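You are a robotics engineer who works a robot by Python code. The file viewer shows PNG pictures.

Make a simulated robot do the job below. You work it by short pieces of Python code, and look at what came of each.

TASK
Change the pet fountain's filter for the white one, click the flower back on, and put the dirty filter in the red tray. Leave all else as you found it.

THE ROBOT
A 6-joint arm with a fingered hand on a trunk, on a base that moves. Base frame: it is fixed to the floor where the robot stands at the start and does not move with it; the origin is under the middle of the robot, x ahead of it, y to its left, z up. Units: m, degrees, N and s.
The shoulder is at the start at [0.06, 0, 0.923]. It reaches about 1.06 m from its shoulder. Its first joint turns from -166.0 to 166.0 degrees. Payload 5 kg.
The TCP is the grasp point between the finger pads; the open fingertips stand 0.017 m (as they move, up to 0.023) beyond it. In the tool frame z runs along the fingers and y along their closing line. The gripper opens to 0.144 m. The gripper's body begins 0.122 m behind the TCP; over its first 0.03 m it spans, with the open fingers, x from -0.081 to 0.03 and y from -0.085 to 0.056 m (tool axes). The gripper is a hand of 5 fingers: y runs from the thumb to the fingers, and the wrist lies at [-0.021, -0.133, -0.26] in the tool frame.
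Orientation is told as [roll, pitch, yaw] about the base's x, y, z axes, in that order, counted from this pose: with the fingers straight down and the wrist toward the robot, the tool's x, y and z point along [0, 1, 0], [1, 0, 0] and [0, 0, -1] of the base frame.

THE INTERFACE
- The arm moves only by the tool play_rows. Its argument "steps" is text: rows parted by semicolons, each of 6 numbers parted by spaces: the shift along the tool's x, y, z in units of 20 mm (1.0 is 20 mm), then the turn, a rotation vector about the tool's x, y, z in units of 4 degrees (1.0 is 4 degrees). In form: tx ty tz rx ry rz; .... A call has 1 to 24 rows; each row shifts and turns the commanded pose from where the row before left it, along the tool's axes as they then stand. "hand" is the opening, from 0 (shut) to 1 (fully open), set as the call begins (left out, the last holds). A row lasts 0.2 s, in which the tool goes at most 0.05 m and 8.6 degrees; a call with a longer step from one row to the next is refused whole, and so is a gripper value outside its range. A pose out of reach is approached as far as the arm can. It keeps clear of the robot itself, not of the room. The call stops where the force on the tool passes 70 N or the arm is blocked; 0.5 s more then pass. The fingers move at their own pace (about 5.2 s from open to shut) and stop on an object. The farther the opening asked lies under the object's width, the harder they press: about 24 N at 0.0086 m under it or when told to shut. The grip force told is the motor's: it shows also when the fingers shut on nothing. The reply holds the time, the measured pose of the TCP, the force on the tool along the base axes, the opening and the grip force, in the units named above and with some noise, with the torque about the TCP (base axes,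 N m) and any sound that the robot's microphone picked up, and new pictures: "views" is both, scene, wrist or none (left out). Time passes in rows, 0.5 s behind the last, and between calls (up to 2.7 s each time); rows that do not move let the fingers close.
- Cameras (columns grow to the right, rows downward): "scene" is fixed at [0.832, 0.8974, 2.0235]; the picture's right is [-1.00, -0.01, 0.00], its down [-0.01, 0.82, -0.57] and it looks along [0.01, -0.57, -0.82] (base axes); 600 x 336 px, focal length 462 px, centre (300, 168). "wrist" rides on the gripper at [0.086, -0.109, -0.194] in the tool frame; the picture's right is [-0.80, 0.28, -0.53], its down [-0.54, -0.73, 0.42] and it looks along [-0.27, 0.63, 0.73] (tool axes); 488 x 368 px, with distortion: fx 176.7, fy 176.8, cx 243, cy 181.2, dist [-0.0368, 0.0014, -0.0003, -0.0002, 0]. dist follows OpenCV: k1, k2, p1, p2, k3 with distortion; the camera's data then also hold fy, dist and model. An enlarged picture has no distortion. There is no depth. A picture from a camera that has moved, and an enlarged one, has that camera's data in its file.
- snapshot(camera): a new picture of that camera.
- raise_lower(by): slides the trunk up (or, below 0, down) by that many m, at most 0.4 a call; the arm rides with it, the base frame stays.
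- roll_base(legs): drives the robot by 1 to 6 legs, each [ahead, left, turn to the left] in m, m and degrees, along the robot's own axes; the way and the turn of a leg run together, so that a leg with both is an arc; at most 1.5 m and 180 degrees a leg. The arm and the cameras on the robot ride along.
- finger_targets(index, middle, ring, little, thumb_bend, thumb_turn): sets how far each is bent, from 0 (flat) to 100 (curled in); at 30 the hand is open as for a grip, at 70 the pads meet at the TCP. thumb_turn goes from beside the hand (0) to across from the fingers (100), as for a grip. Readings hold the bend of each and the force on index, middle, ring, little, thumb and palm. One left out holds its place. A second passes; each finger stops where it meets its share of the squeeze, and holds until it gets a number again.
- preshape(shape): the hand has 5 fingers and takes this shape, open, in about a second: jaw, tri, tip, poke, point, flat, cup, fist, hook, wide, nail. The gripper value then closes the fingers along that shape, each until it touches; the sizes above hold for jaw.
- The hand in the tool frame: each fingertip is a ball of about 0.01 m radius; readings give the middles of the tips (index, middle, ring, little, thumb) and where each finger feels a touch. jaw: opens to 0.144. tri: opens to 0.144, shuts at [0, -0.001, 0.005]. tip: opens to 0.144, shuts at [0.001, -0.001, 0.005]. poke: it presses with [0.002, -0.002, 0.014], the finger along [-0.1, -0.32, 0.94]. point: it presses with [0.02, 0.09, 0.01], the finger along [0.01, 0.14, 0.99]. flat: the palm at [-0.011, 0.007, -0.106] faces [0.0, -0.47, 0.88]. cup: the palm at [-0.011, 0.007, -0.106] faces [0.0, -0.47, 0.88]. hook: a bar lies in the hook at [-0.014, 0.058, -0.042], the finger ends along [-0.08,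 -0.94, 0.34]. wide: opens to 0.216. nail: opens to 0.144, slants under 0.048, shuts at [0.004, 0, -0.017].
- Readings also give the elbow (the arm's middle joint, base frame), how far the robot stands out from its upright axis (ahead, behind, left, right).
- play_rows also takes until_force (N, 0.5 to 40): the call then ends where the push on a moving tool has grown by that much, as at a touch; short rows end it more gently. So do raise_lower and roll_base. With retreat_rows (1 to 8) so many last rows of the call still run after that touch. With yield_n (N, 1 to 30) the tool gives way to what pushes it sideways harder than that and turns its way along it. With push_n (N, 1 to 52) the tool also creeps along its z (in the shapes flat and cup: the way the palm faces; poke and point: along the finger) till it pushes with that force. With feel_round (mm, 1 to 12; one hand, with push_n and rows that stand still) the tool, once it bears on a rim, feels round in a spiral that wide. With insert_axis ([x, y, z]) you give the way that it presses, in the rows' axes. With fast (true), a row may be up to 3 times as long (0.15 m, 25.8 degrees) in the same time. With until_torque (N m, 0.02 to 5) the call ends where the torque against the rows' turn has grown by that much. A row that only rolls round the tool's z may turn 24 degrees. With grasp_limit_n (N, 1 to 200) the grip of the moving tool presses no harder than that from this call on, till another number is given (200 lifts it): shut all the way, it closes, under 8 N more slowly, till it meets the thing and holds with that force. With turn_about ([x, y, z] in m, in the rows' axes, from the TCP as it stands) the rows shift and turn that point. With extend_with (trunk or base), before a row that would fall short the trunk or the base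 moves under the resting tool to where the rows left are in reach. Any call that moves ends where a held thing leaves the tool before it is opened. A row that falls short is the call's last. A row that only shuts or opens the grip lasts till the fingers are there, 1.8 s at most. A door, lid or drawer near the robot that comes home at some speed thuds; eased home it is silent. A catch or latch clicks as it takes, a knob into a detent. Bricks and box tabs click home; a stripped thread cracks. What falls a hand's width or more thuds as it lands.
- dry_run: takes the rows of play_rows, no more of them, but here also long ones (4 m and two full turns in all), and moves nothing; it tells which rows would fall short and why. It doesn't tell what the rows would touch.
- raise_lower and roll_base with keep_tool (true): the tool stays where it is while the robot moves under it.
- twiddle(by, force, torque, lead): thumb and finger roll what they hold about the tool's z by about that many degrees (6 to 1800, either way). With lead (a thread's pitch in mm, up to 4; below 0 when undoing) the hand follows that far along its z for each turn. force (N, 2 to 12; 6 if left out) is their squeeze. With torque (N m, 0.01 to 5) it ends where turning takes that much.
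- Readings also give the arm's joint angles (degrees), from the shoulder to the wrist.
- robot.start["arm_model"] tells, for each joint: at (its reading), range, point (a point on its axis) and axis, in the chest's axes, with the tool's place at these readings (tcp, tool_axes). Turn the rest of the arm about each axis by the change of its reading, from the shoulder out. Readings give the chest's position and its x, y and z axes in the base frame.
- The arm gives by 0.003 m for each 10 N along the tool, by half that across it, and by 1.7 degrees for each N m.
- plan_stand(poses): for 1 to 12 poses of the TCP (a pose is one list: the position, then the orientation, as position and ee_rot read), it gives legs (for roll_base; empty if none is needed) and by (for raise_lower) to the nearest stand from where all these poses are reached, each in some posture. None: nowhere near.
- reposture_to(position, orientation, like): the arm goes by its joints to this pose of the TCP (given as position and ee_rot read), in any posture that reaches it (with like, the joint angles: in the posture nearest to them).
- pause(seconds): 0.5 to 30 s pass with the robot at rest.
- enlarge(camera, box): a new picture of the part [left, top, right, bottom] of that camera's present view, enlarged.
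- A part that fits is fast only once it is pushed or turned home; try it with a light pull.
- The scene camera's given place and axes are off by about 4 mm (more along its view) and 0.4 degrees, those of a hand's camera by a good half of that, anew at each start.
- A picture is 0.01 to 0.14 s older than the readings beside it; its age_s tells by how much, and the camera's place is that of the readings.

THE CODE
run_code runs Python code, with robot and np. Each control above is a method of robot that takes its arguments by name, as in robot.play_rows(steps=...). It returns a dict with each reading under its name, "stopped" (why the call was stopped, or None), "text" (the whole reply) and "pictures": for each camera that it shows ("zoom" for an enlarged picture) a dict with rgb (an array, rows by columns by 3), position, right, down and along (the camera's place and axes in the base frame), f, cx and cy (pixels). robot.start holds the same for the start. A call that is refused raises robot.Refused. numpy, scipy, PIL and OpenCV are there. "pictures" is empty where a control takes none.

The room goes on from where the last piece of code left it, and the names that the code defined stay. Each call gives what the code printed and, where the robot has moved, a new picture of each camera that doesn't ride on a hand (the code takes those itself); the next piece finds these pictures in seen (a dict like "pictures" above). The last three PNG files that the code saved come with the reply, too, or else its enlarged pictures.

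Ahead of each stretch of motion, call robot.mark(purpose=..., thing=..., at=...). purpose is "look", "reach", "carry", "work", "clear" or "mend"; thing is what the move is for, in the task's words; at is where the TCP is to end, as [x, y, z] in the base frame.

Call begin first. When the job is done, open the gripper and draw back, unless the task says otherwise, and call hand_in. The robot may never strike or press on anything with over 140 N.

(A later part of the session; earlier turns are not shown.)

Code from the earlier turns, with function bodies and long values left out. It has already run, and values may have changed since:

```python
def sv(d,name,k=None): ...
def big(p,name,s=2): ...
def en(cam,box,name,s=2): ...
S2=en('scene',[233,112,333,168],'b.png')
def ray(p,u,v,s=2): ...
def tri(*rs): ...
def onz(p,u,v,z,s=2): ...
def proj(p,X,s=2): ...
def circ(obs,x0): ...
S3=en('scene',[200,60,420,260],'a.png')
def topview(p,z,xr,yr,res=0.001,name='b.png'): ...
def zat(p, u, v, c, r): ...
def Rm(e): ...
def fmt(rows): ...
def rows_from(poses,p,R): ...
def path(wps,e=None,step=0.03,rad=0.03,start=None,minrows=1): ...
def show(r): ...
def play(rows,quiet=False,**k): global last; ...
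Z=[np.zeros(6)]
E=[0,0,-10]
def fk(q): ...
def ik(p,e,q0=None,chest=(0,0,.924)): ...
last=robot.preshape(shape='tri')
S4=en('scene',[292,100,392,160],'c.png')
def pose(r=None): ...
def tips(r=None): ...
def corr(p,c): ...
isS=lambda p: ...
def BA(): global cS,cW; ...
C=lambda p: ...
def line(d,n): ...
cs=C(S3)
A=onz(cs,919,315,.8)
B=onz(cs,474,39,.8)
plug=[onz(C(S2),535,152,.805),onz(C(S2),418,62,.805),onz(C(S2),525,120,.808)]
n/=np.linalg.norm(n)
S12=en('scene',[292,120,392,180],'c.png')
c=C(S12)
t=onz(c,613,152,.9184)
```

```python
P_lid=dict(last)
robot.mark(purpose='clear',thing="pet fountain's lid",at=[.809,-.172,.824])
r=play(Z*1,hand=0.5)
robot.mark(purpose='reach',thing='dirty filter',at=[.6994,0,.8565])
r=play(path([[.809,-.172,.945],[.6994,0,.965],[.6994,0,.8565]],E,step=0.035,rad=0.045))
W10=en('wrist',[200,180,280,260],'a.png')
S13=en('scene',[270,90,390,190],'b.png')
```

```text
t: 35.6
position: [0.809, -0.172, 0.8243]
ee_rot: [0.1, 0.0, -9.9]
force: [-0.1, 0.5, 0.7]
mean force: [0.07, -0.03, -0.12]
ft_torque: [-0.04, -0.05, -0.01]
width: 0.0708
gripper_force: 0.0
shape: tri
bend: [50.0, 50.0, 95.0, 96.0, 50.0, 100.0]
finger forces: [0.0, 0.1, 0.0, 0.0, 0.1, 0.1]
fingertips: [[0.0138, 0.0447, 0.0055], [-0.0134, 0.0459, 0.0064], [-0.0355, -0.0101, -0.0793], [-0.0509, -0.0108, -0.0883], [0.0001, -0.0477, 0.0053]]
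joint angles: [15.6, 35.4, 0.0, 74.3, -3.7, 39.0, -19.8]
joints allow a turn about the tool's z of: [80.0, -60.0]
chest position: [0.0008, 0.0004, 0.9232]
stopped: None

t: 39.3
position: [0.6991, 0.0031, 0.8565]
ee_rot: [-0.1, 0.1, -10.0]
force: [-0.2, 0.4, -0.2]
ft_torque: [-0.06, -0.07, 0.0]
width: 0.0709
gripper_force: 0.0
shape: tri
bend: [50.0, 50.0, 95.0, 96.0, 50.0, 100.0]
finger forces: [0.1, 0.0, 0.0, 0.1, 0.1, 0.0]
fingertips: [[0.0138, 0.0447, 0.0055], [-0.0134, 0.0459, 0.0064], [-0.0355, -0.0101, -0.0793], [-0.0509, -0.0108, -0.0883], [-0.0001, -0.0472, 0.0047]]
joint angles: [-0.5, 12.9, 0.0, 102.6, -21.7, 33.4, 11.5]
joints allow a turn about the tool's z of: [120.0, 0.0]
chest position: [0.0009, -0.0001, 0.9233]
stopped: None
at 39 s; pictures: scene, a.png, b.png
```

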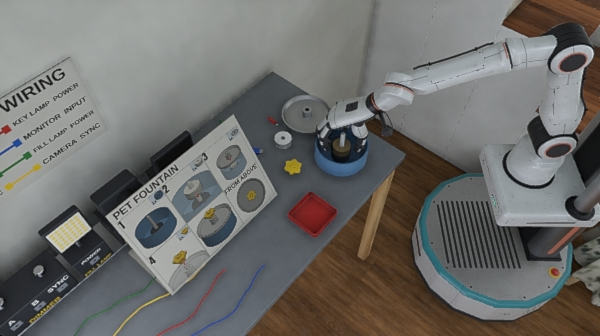

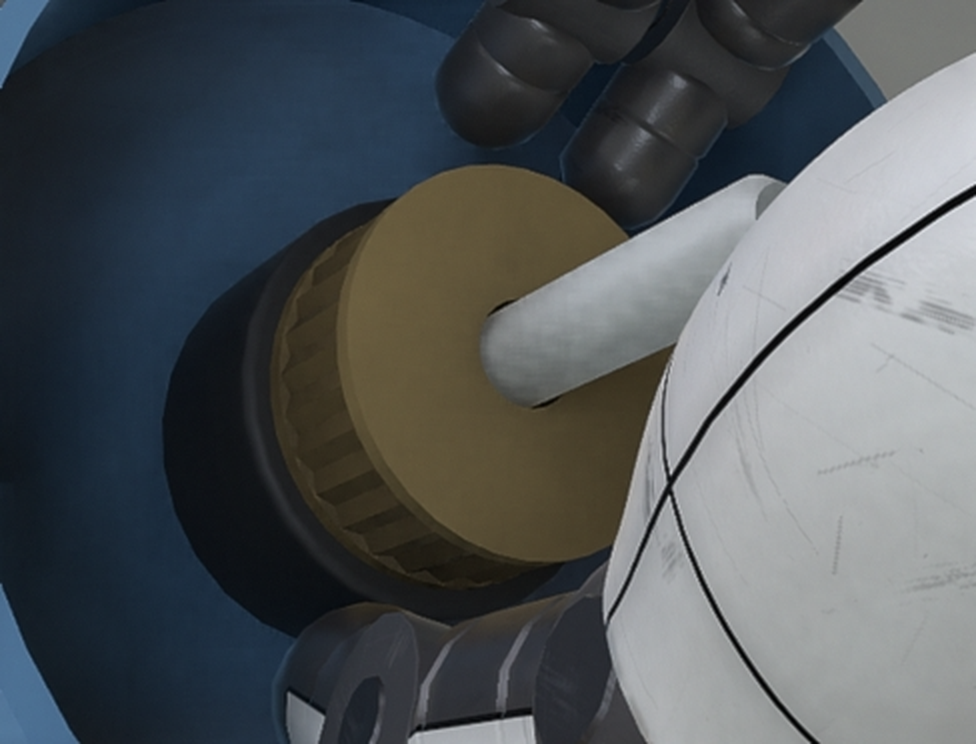

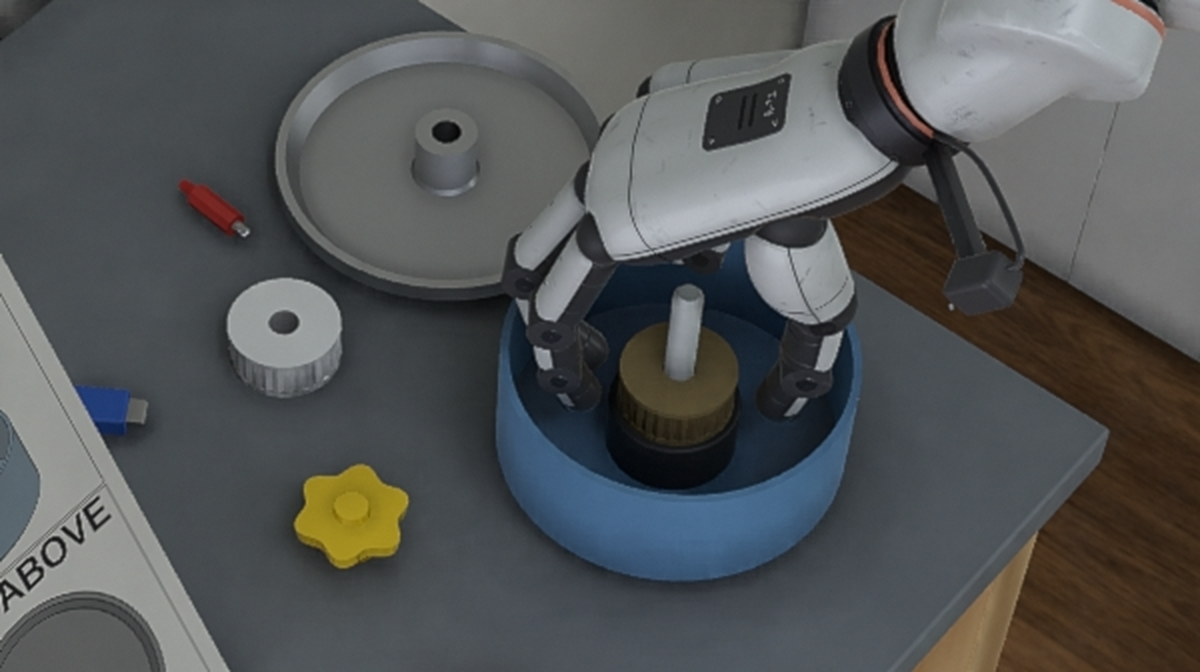

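```python
r=play(line([.0003,-.003,0],1)+Z*5,hand=0.0,grasp_limit_n=14)
G_df=dict(last)
W11=en('wrist',[200,180,280,260],'a.png')
S14=en('scene',[292,120,392,180],'b.png')
```

```text
t: 40.9
position: [0.7005, -0.0013, 0.8546]
ee_rot: [-0.1, 0.1, -10.1]
force: [-0.2, -0.4, 0.3]
mean force: [-0.12, -0.06, 0.09]
ft_torque: [0.02, -0.03, -0.01]
width: 0.0478
gripper_force: 13.9
shape: tri
bend: [57.0, 58.0, 97.0, 99.0, 56.0, 100.0]
finger forces: [6.5, 6.4, 0.0, 0.1, 12.7, 0.0]
fingertips: [[0.0113, 0.0326, 0.0064], [-0.0131, 0.0315, 0.005], [-0.0339, -0.01, -0.0829], [-0.0509, -0.0098, -0.0932], [-0.0002, -0.0365, 0.0048]]
touch: [[0.0093, 0.0248, 0.0046], [-0.0107, 0.0249, 0.0047], -, -, [0.0025, -0.0275, 0.0045]]
joint angles: [-0.1, 13.0, 0.0, 102.5, -21.3, 33.2, 10.9]
joints allow a turn about the tool's z of: [120.0, 0.0]
chest position: [0.0009, -0.0001, 0.9233]
stopped: None
at 41 s; pictures: scene, a.png, b.png
```

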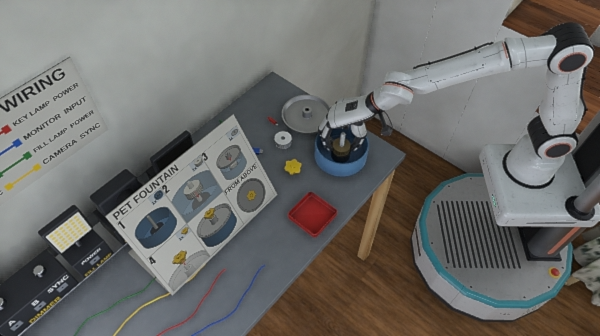

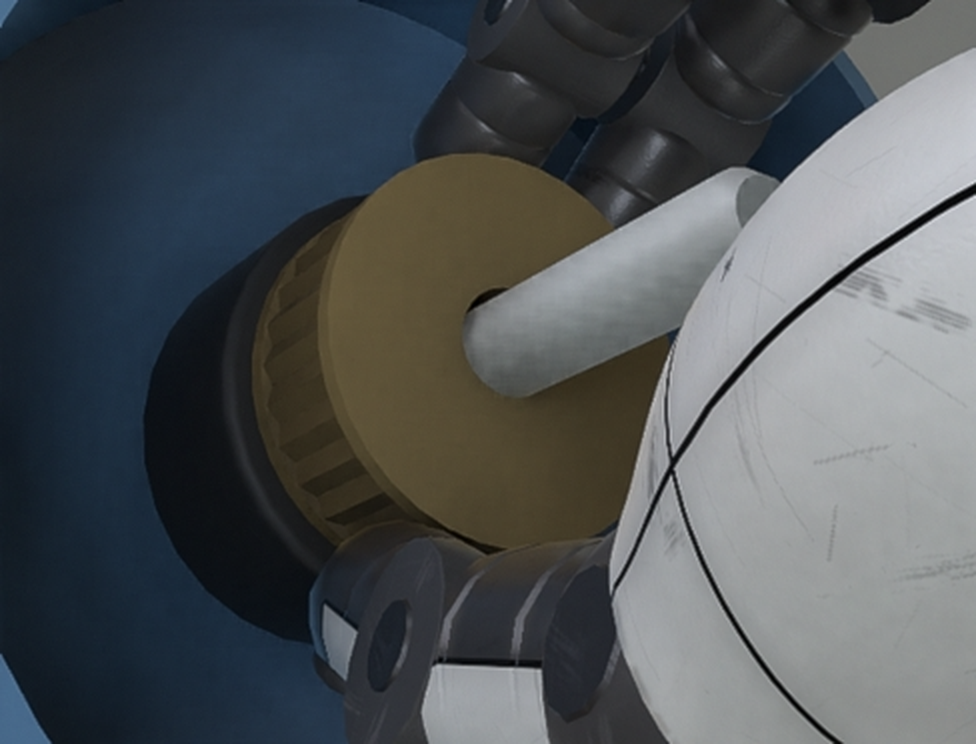

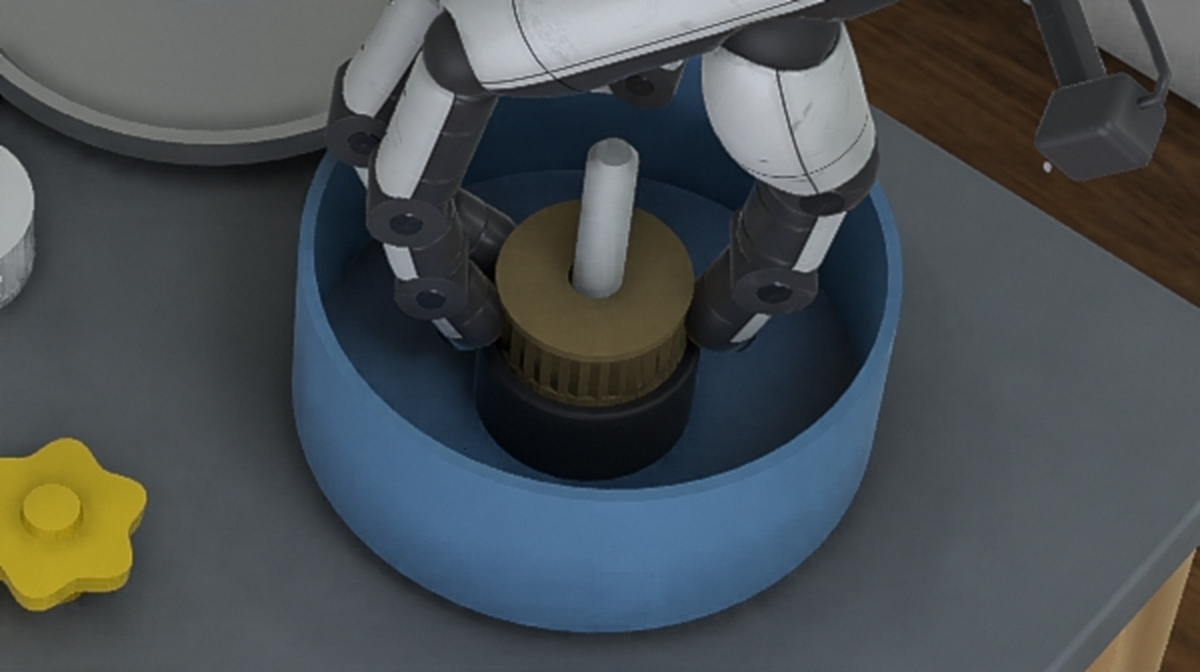

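```python
robot.mark(purpose='carry',thing='dirty filter',at=[.7,-.001,.95])
r=play(line([-.0005,0,.095],19),until_force=8)
W12=en('wrist',[200,180,280,260],'a.png')
S15=en('scene',[280,110,400,190],'b.png')
L_df=dict(last)
```

```text
t: 45.2
position: [0.6995, -0.0024, 0.9521]
ee_rot: [-0.1, 0.1, -10.1]
force: [0.0, -0.5, -1.0]
ft_torque: [-0.02, 0.03, 0.0]
width: 0.0462
gripper_force: 13.4
shape: tri
bend: [57.0, 58.0, 100.0, 100.0, 57.0, 100.0]
finger forces: [6.9, 6.2, 0.0, 0.0, 13.0, 0.1]
fingertips: [[0.0128, 0.0326, 0.0056], [-0.0131, 0.0315, 0.005], [-0.0359, -0.0072, -0.0939], [-0.0532, -0.0071, -0.1003], [-0.0002, -0.0365, 0.0048]]
touch: [[0.0102, 0.026, 0.006], [-0.0115, 0.0254, 0.006], -, -, [0.002, -0.0271, 0.004]]
joint angles: [0.1, 9.2, 0.0, 93.5, -21.7, 47.9, 2.4]
joints allow a turn about the tool's z of: [100.0, -110.0]
chest position: [0.0009, -0.0002, 0.9233]
stopped: None
at 45 s; pictures: scene, a.png, b.png
```

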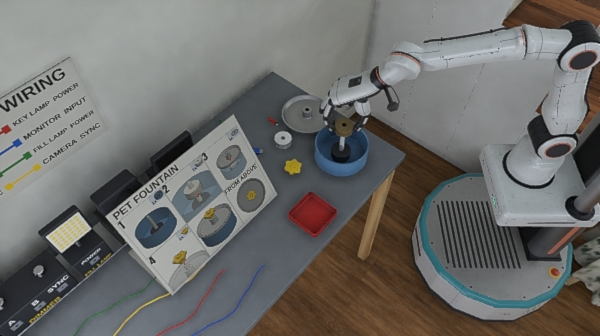

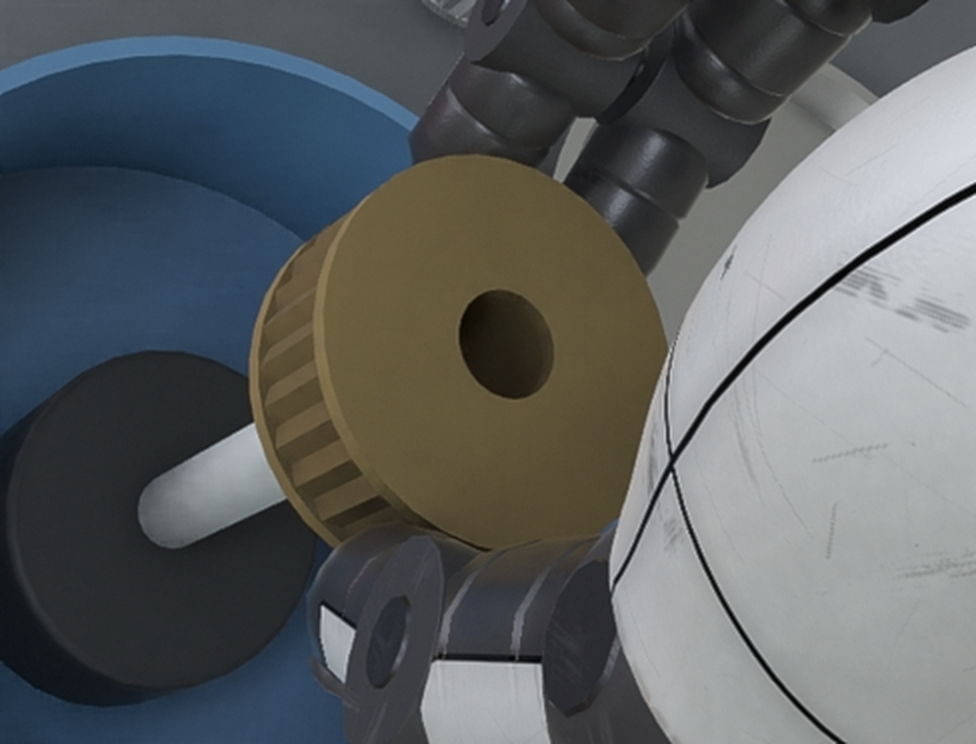

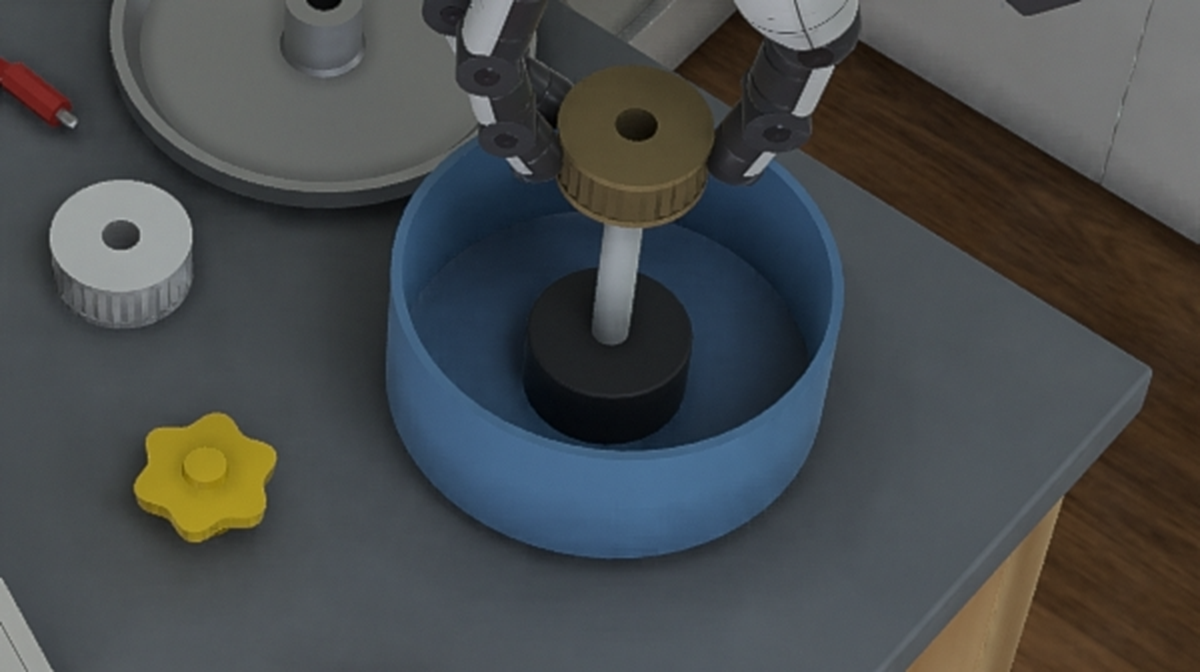

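```python
cs=C(S3)
A=onz(cs,919,315,.8);B=onz(cs,600,668,.8);print(A,B)
n=np.array([(B-A)[1],-(B-A)[0]]);n/=np.linalg.norm(n)
t1,t2=np.array([.7964,.1476]),np.array([.7151,.2193]);m=np.array([-(t2-t1)[1],(t2-t1)[0]]);m/=np.linalg.norm(m)
for c in [(.69,.155),(.695,.155),(.70,.155),(.695,.16)]:
    c=np.array(c);print(c,'edge',(c-A[:2])@n,'tray',(c-t1)@m,'index',(c+(Rm(E)@[.013,.046,0])[:2]-t1)@m,'bowl',np.linalg.norm(c-[.6995,0])-.084)
p=np.array([0.7035,0.002,0.9747]);R=Rm([.3,.2,-10])
for uv in [(656,29),(521,15)]:
  for x in (-.027,-.045):
    o,d=ray(C(S4),*uv);o=R.T@(o-p);d=R.T@d;print(uv,o+d*(x-o[0])/d[0])
en('scene',[280,150,400,240],'a.png');
```

```text
[ 0.4847 -0.0143  0.8   ] [0.799  0.3618 0.8   ]
[0.69  0.155] edge 0.048941640847029795 tray 0.06482706660189896 index 0.029758975996311384 bowl 0.07129085613776491
[0.695 0.155] edge 0.05277806584942064 tray 0.06151987384444004 index 0.02645178323885246 bowl 0.07106530882179933
[0.7   0.155] edge 0.05661449085181145 tray 0.05821268108698111 index 0.02314459048139354 bowl 0.07100080644951497
[0.695 0.16 ] edge 0.04957153451462434 tray 0.05776987703577323 index 0.022701786430185646 bowl 0.07606326874083259
(656, 29) [-0.027  -0.0022 -0.0566]
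(656, 29) [-0.045  -0.0016 -0.0376]
(521, 15) [-0.027   0.033  -0.0547]
(521, 15) [-0.045   0.0343 -0.0357]
at 45 s; pictures: a.png
```

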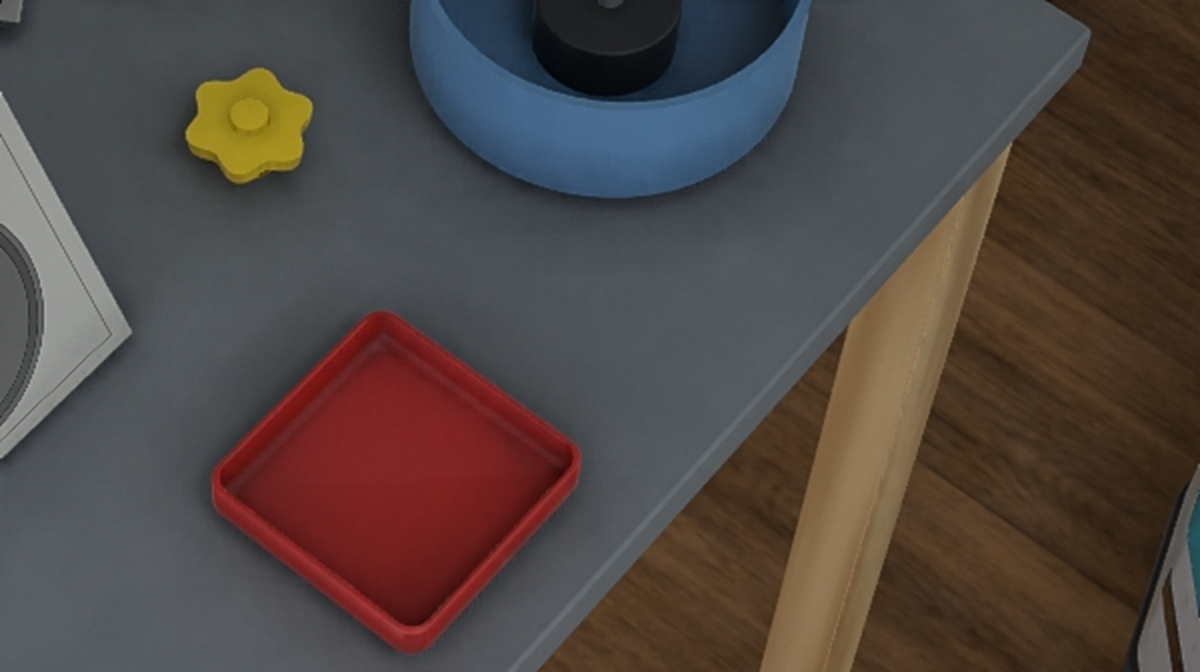

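```python
robot.mark(purpose='carry',thing='dirty filter',at=[.688,.157,.817])
r=play(path([[.688,.157,.955],[.688,.157,.835]],E,step=0.035,rad=0.05))
r=play(line([0,0,-.024],10),until_force=2.5)
W13=en('wrist',[170,150,310,290],'a.png')
S16=en('scene',[280,130,400,230],'b.png')
```

```text
t: 48.3
position: [0.6856, 0.1554, 0.8354]
ee_rot: [-0.1, 0.1, -10.1]
force: [-0.2, -0.2, 0.0]
ft_torque: [0.02, 0.01, 0.04]
width: 0.0462
gripper_force: 14.0
shape: tri
bend: [57.0, 58.0, 100.0, 100.0, 57.0, 100.0]
finger forces: [6.9, 6.2, 0.1, 0.1, 12.9, 0.0]
fingertips: [[0.0128, 0.0326, 0.0056], [-0.0131, 0.0315, 0.005], [-0.0359, -0.0072, -0.0939], [-0.0532, -0.0071, -0.1003], [-0.0002, -0.0365, 0.0048]]
touch: [[0.0118, 0.0259, 0.0058], [-0.0109, 0.0253, 0.0044], -, -, [0.0023, -0.0287, 0.0041]]
joint angles: [-17.7, 15.7, 0.0, 102.0, -41.0, 37.9, 40.1]
joints allow a turn about the tool's z of: [110.0, -10.0]
chest position: [0.001, 0.0002, 0.9233]
stopped: None

t: 50.8
position: [0.6877, 0.1568, 0.8171]
ee_rot: [-0.1, 0.0, -10.0]
force: [-1.0, -0.1, 1.8]
ft_torque: [0.03, -0.01, 0.0]
width: 0.046
gripper_force: 13.2
shape: tri
bend: [57.0, 58.0, 100.0, 100.0, 57.0, 100.0]
finger forces: [7.4, 6.5, 0.0, 0.1, 12.9, 0.0]
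fingertips: [[0.0119, 0.033, 0.0065], [-0.0131, 0.0315, 0.005], [-0.0354, -0.0065, -0.0931], [-0.0532, -0.0071, -0.1003], [-0.0002, -0.0365, 0.0048]]
touch: [[0.0102, 0.0262, 0.0058], [-0.0101, 0.0256, 0.0052], -, -, [0.0017, -0.028, 0.0038]]
joint angles: [-17.8, 17.1, 0.0, 102.8, -42.4, 35.8, 43.1]
joints allow a turn about the tool's z of: [110.0, -10.0]
chest position: [0.0009, 0.0003, 0.9233]
stopped in row 10: the force on the tool changed by as much as was asked; the commanded pose now lies on the row's line, as far along as the tool got
stopped: stopped in row 10: the force on the tool changed by as much as was asked; the commanded pose now lies on the row's line, as far along as the tool got
at 51 s; pictures: scene, a.png, b.png
```

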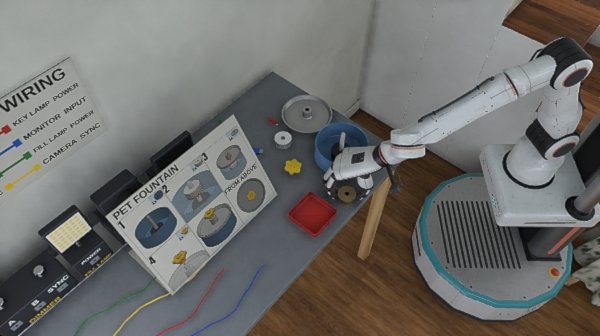

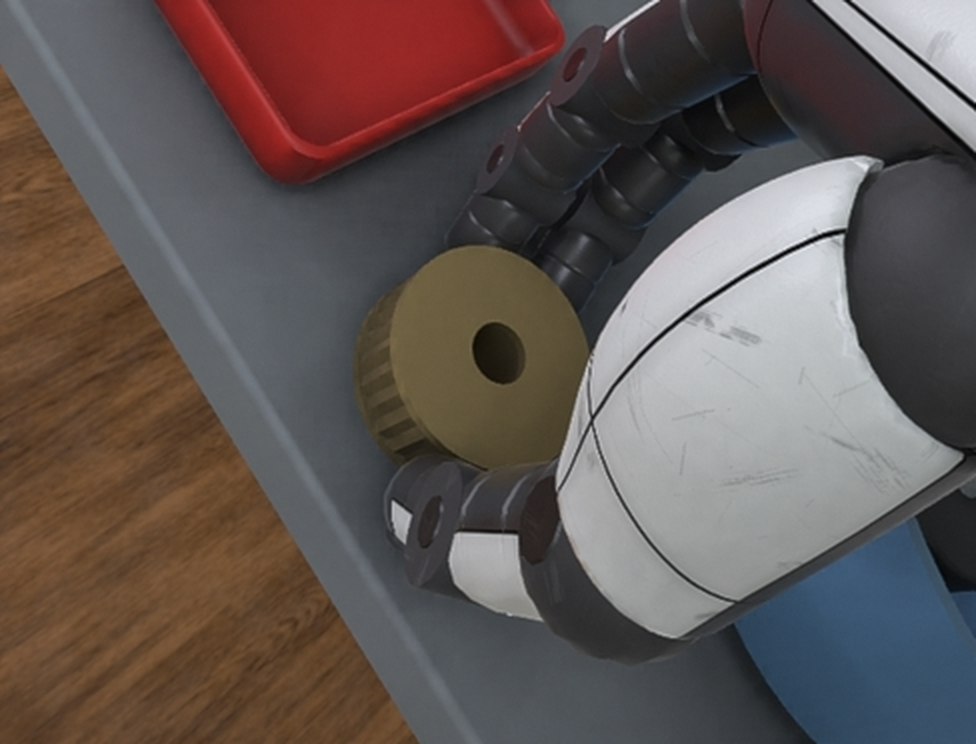

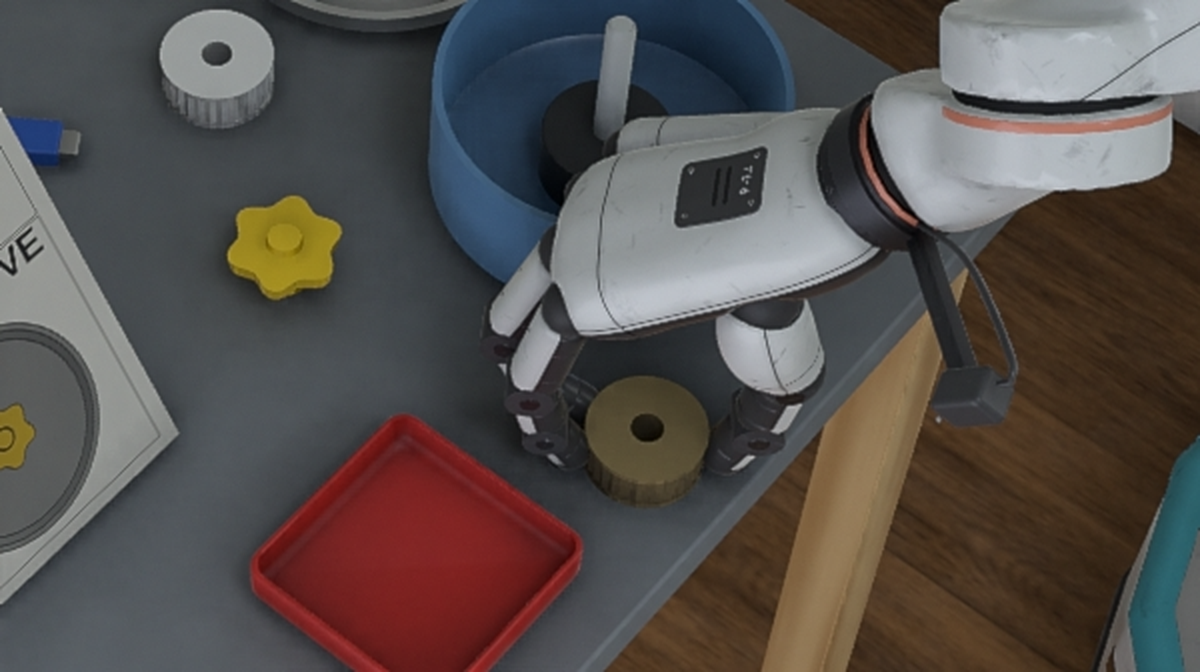

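```python
P_df=dict(last)
robot.mark(purpose='clear',thing='dirty filter',at=[.688,.157,.817])
r=play(Z*1,hand=0.5,quiet=True)
robot.mark(purpose='reach',thing='white filter',at=[.8885,-.0543,.8195])
r=play(path([[.688,.157,.915],[.8885,-.0543,.915],[.8885,-.0543,.823]],E,step=0.035,rad=0.04))
W14=en('wrist',[200,180,280,260],'a.png')
S17=en('scene',[240,100,380,220],'b.png')
```

```text
t: 56.6
position: [0.8881, -0.0535, 0.8247]
ee_rot: [0.0, 0.0, -10.0]
force: [-0.6, 0.3, 0.5]
ft_torque: [0.03, -0.01, 0.01]
width: 0.0715
gripper_force: 0.1
shape: tri
bend: [50.0, 50.0, 95.0, 96.0, 50.0, 100.0]
finger forces: [0.0, 0.0, 0.1, 0.0, 0.0, 0.1]
fingertips: [[0.0119, 0.0448, 0.0066], [-0.0118, 0.0458, 0.006], [-0.0347, -0.0108, -0.0786], [-0.0515, -0.0122, -0.0885], [0.0003, -0.0467, 0.0041]]
joint angles: [4.4, 46.7, 0.0, 55.9, -17.5, 47.2, -3.9]
joints allow a turn about the tool's z of: [50.0, -40.0]
chest position: [0.0016, 0.0005, 0.9227]
stopped: None
at 57 s; pictures: scene, a.png, b.png
```

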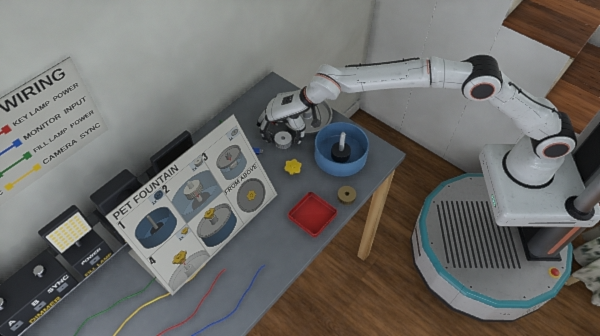

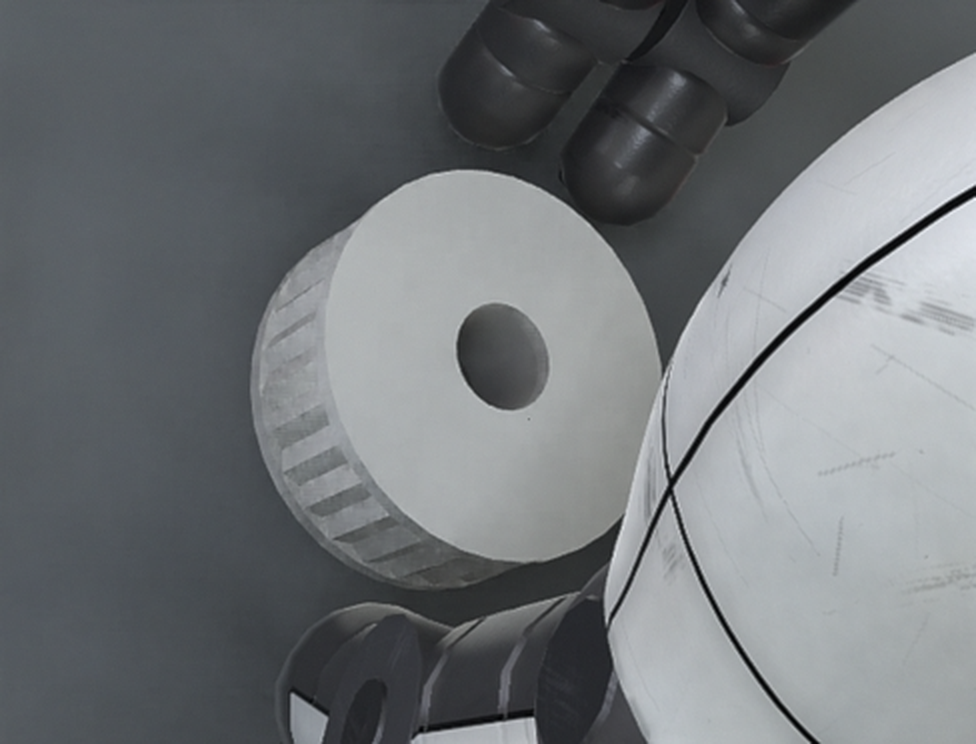

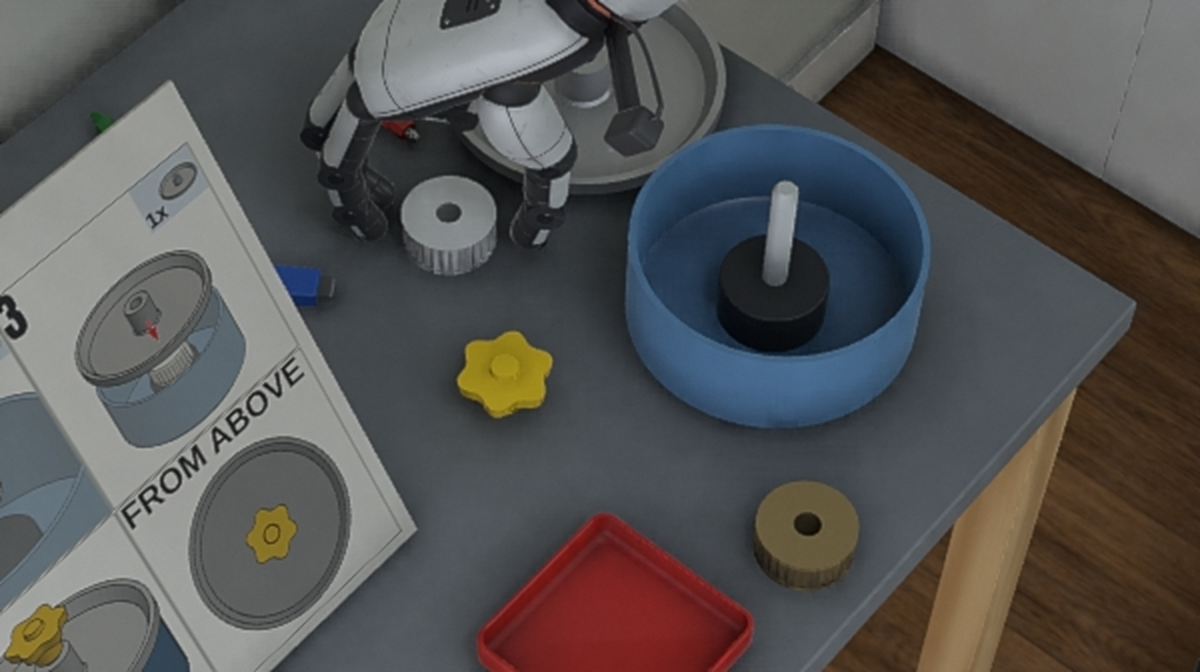

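```python
print(onz(C(W14),503,356,.8243))
r=play(line([0,0,-.005],1)+Z*5,hand=0.0,grasp_limit_n=14)
G_wf=dict(last)
W15=en('wrist',[200,180,280,260],'a.png')
```

```text
[ 0.8904 -0.0542  0.8243]
t: 58.9
position: [0.8884, -0.0534, 0.8195]
ee_rot: [0.0, -0.1, -10.0]
force: [0.7, 0.5, 0.6]
mean force: [0.17, -0.2, 0.22]
ft_torque: [-0.03, 0.05, 0.03]
width: 0.0462
gripper_force: 14.3
shape: tri
bend: [57.0, 58.0, 100.0, 100.0, 57.0, 100.0]
finger forces: [6.5, 5.8, 0.0, 0.0, 13.3, 0.0]
fingertips: [[0.0134, 0.0327, 0.0061], [-0.0115, 0.0327, 0.0048], [-0.0351, -0.0089, -0.0916], [-0.0518, -0.0087, -0.0986], [-0.0002, -0.0368, 0.0036]]
touch: [[0.0095, 0.0268, 0.0051], [-0.0086, 0.0251, 0.0049], -, -, [0.001, -0.027, 0.0049]]
joint angles: [4.3, 46.8, 0.0, 56.4, -17.4, 46.4, -3.5]
joints allow a turn about the tool's z of: [50.0, -40.0]
chest position: [0.0015, 0.0005, 0.9226]
stopped: None
at 59 s; pictures: scene, a.png
```

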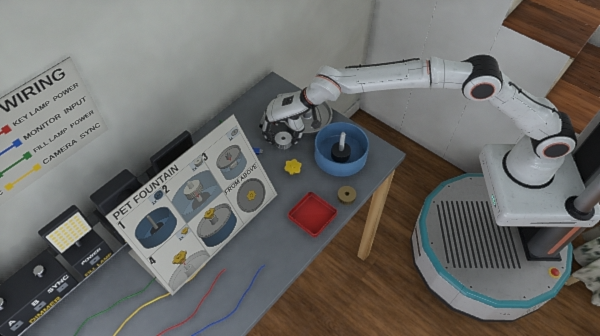

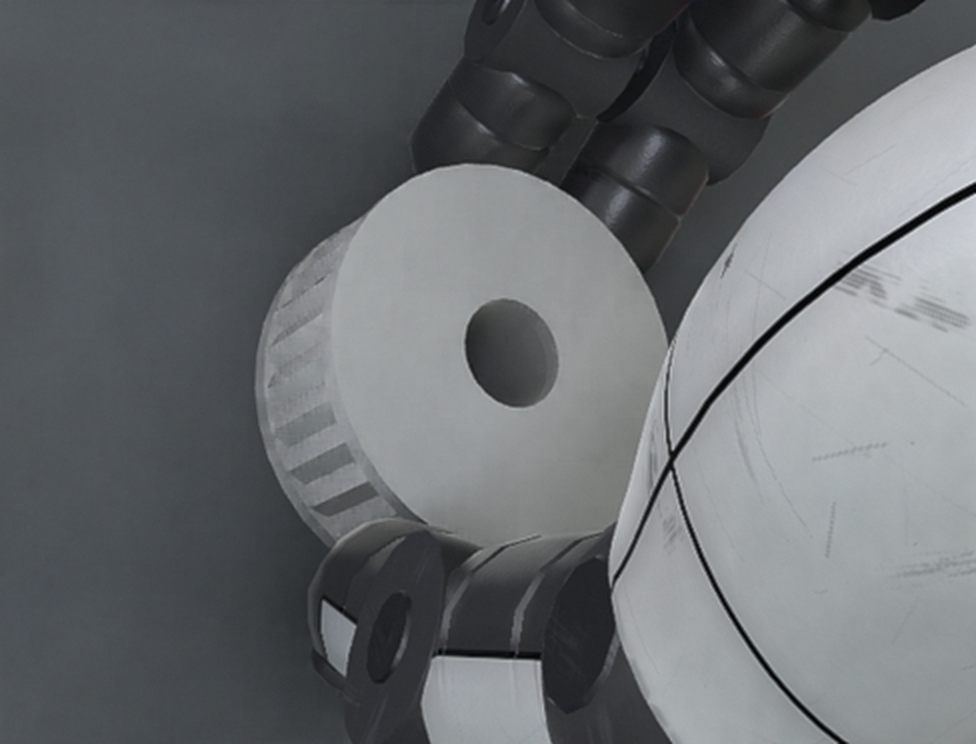

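```python
robot.mark(purpose='carry',thing='white filter',at=[.6994,0,.857])
r=play(path([[.885,-.0525,.90],[.82,-.035,.962],[.6994,0,.968],[.6994,0,.947]],E,step=0.032,rad=0.04))
W16=en('wrist',[200,180,280,260],'a.png')
S18=en('scene',[280,110,400,190],'b.png')
```

```text
t: 61.9
position: [0.7, -0.001, 0.9479]
ee_rot: [0.0, -0.1, -10.0]
force: [0.4, -0.3, -0.3]
ft_torque: [0.01, 0.02, 0.01]
width: 0.0462
gripper_force: 13.7
shape: tri
bend: [57.0, 58.0, 100.0, 100.0, 57.0, 100.0]
finger forces: [6.2, 6.0, 0.0, 0.1, 13.0, 0.1]
fingertips: [[0.0134, 0.0327, 0.0061], [-0.0115, 0.0327, 0.0048], [-0.0364, -0.006, -0.0932], [-0.0523, -0.0077, -0.0994], [-0.0002, -0.0368, 0.0036]]
touch: [[0.0091, 0.0267, 0.0054], [-0.0095, 0.0259, 0.005], -, -, [0.0013, -0.0271, 0.004]]
joint angles: [-0.1, 9.4, 0.0, 94.0, -21.6, 46.8, 3.1]
joints allow a turn about the tool's z of: [110.0, -110.0]
chest position: [0.0011, 0.0012, 0.9219]
stopped: None
at 62 s; pictures: scene, a.png, b.png
```

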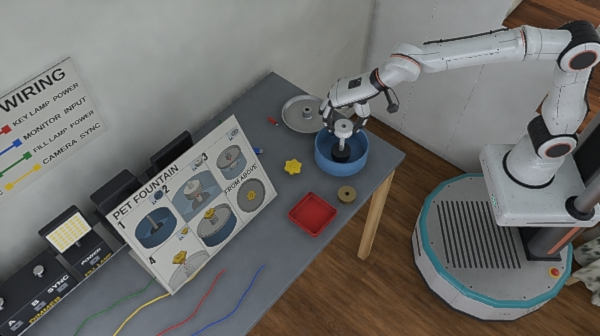

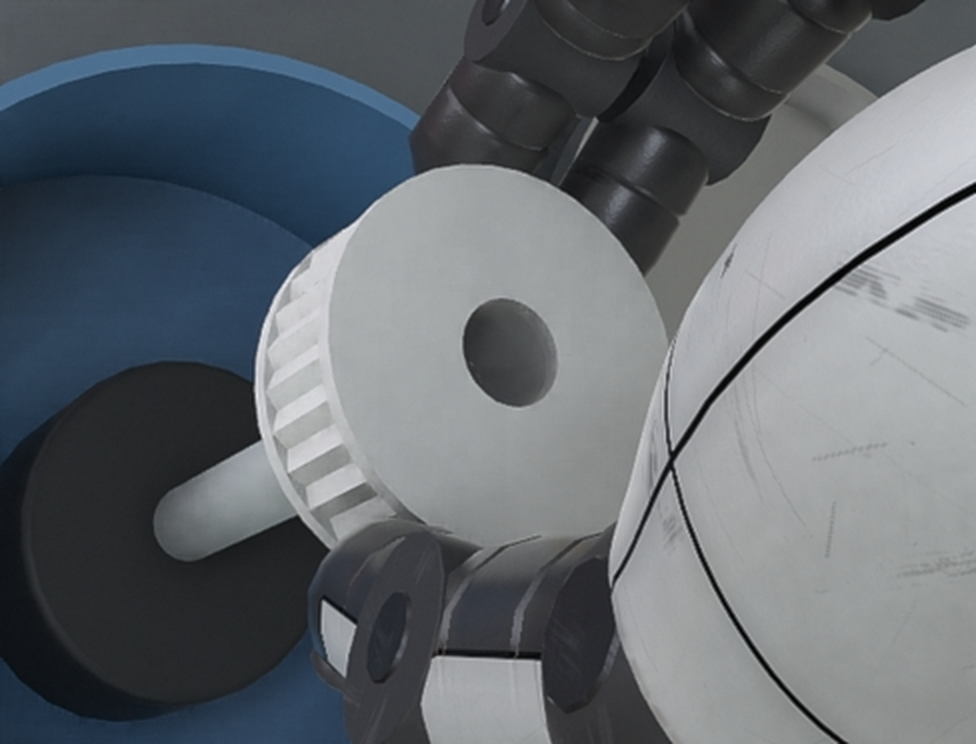

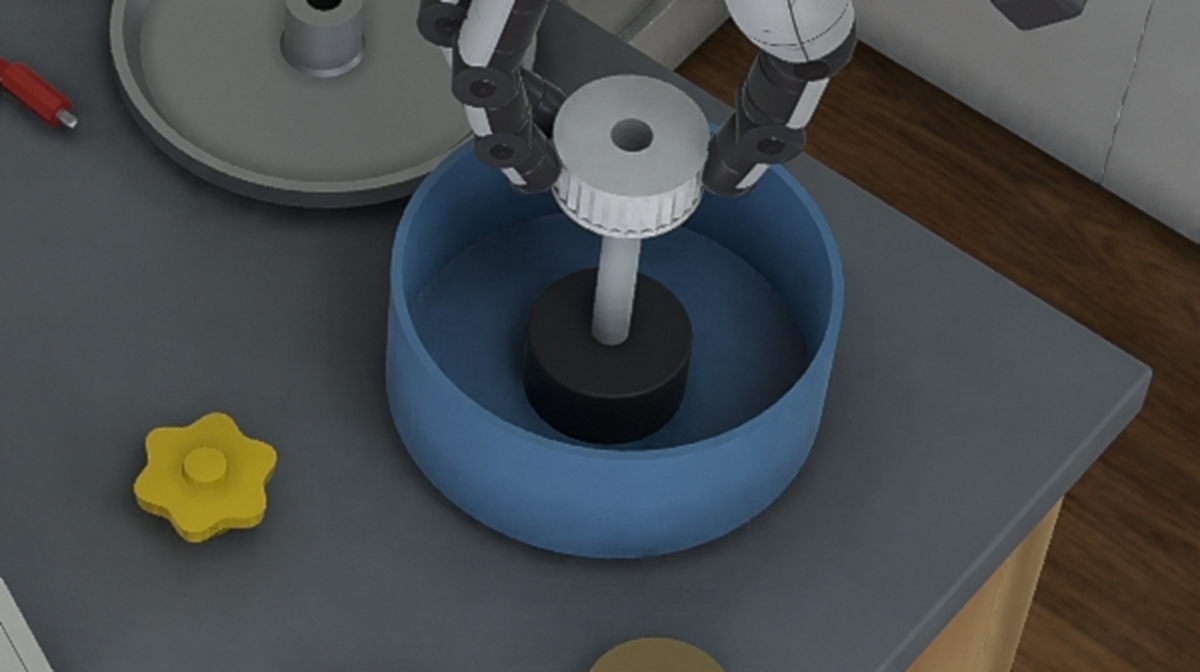

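```python
zt=.9479+.0048
print('scene hole',onz(C(S18),632,134,zt),'tube base',onz(C(S18),611,331,.8375),'tube top',onz(C(S12),613,152,.9184))
print('wrist hole',onz(C(W16),510,352,zt),'tube base',onz(C(W16),187,523,.8375))
print('dirty: scene',onz(C(S15),637,124,.9521+.0068),'wrist',onz(C(W12),506,344,.9521+.0068),onz(C(W12),171,510,.8375))
print('dirty seated wrist',onz(C(W11),510,343,.8614), onz(C(W10),527,354,.8614))
```

```text
scene hole [ 0.7003 -0.002   0.9527] tube base [ 0.6985 -0.0005  0.8375] tube top [ 0.6994 -0.0004  0.9184]
wrist hole [ 0.7006 -0.0003  0.9527] tube base [0.6991 0.     0.8375]
dirty: scene [ 0.6991 -0.0015  0.9589] wrist [0.6994 0.0015 0.9589] [0.7001 0.0019 0.8375]
dirty seated wrist [0.7015 0.0007 0.8614] [0.6994 0.0003 0.8614]
at 62 s; pictures: none, as the robot has not moved
```

```python
robot.mark(purpose='carry',thing='white filter',at=[.699,0,.857])
r=play(line([-.001,.0008,-.004],1)+line([0,0,-.012],4)+line([0,0,-.07],14)+line([0,0,-.01],4),until_force=5)
W17=en('wrist',[200,180,280,260],'a.png')
S19=en('scene',[292,120,392,180],'b.png')
```

```text
t: 66.9
position: [0.6997, 0.0002, 0.8579]
ee_rot: [-0.1, -0.2, -10.0]
force: [0.5, -0.6, 1.3]
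ft_torque: [-0.01, -0.06, 0.02]
width: 0.0453
gripper_force: 13.8
shape: tri
bend: [57.0, 57.0, 100.0, 100.0, 57.0, 100.0]
finger forces: [7.7, 7.1, 0.0, 0.0, 12.9, 0.0]
fingertips: [[0.0113, 0.0329, 0.0057], [-0.0125, 0.033, 0.0069], [-0.0364, -0.006, -0.0932], [-0.0523, -0.0077, -0.0994], [0.0, -0.0345, 0.0033]]
touch: [[0.0077, 0.0271, 0.0054], [-0.0091, 0.0263, 0.0062], -, -, [0.0015, -0.0268, 0.0044]]
joint angles: [-0.2, 12.5, 0.0, 103.0, -21.4, 32.8, 11.2]
joints allow a turn about the tool's z of: [120.0, 0.0]
chest position: [0.001, 0.0012, 0.9219]
stopped in row 23: the force on the tool changed by as much as was asked; the commanded pose now lies on the row's line, as far along as the tool got
stopped: stopped in row 23: the force on the tool changed by as much as was asked; the commanded pose now lies on the row's line, as far along as the tool got
at 67 s; pictures: scene, a.png, b.png
```

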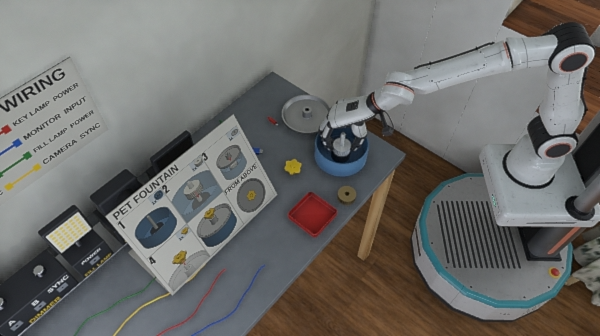

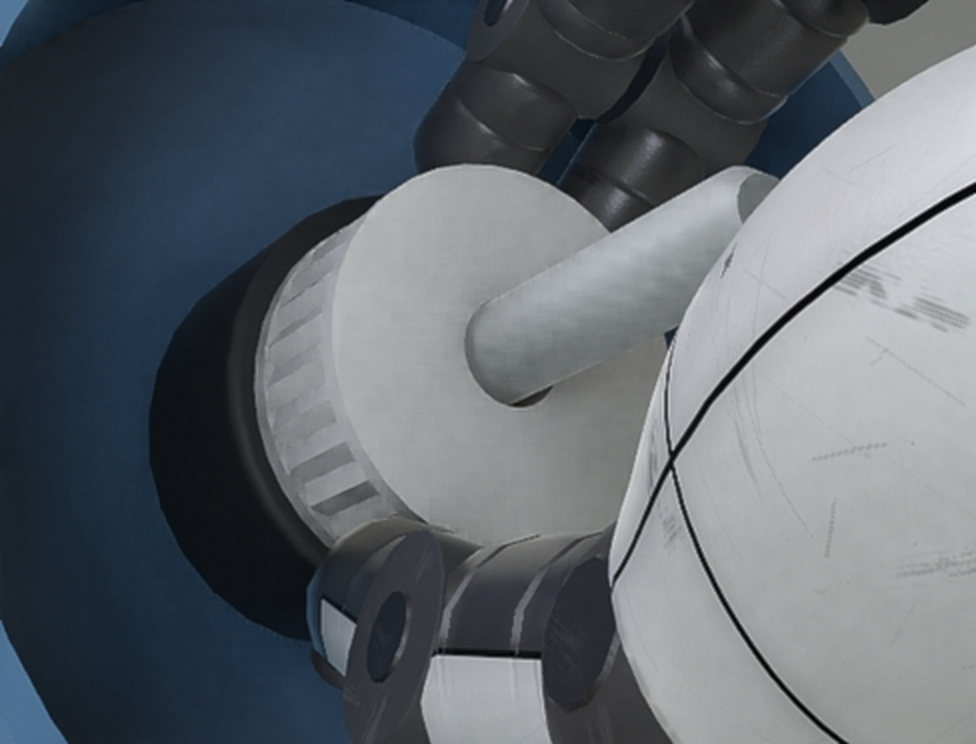

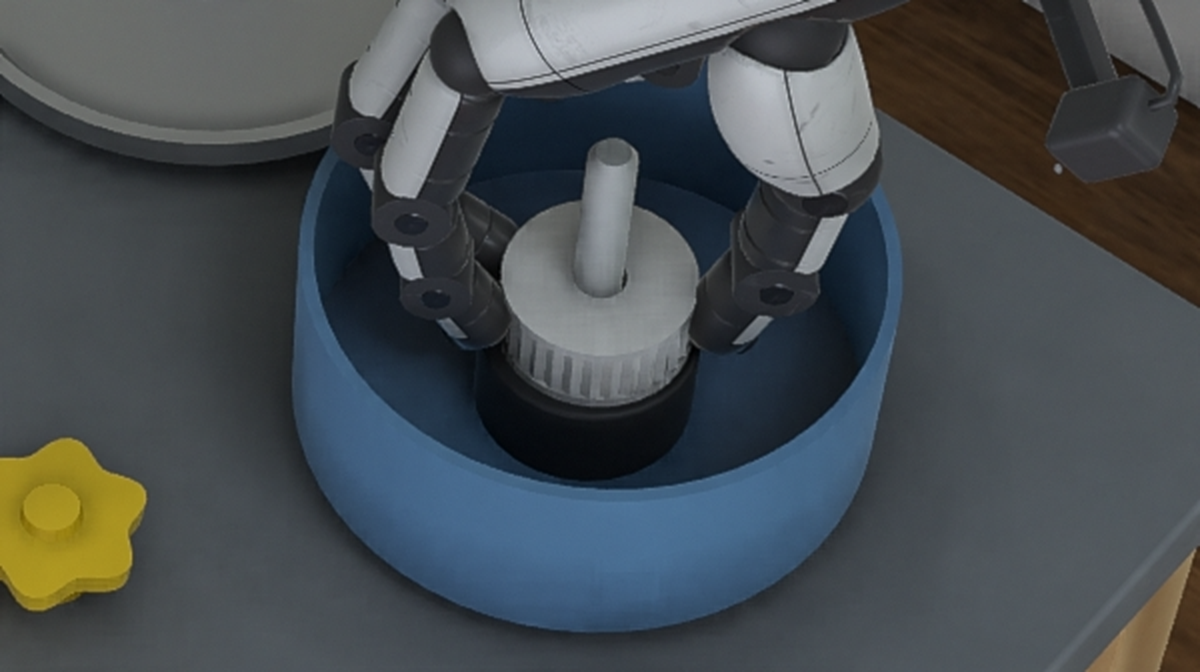

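```python
robot.mark(purpose='clear',thing='white filter',at=[.6997,0,.858])
r=play(Z*1,hand=0.48,quiet=True)
robot.mark(purpose='reach',thing="pet fountain's lid",at=[.809,-.172,.8245])
r=play(path([[.6997,0,.965],[.809,-.172,.945],[.809,-.172,.826]],E,step=0.035,rad=0.04))
W18=en('wrist',[200,180,280,260],'a.png')
S20=en('scene',[270,90,390,190],'b.png')
```

```text
t: 72.3
position: [0.8122, -0.1726, 0.8275]
ee_rot: [0.0, 0.0, -10.0]
force: [0.4, 0.8, -0.4]
ft_torque: [0.02, 0.02, -0.01]
width: 0.0693
gripper_force: 0.1
shape: tri
bend: [50.0, 51.0, 95.0, 96.0, 51.0, 100.0]
finger forces: [0.1, 0.0, 0.0, 0.1, 0.1, 0.0]
fingertips: [[0.0135, 0.0446, 0.0056], [-0.0121, 0.0451, 0.0045], [-0.0347, -0.0101, -0.079], [-0.0522, -0.0109, -0.0877], [0.0001, -0.0458, 0.0048]]
joint angles: [15.5, 35.8, 0.0, 73.5, -4.2, 39.4, -19.5]
joints allow a turn about the tool's z of: [80.0, -60.0]
chest position: [0.0014, 0.0008, 0.9219]
stopped: None
at 72 s; pictures: scene, a.png, b.png
```

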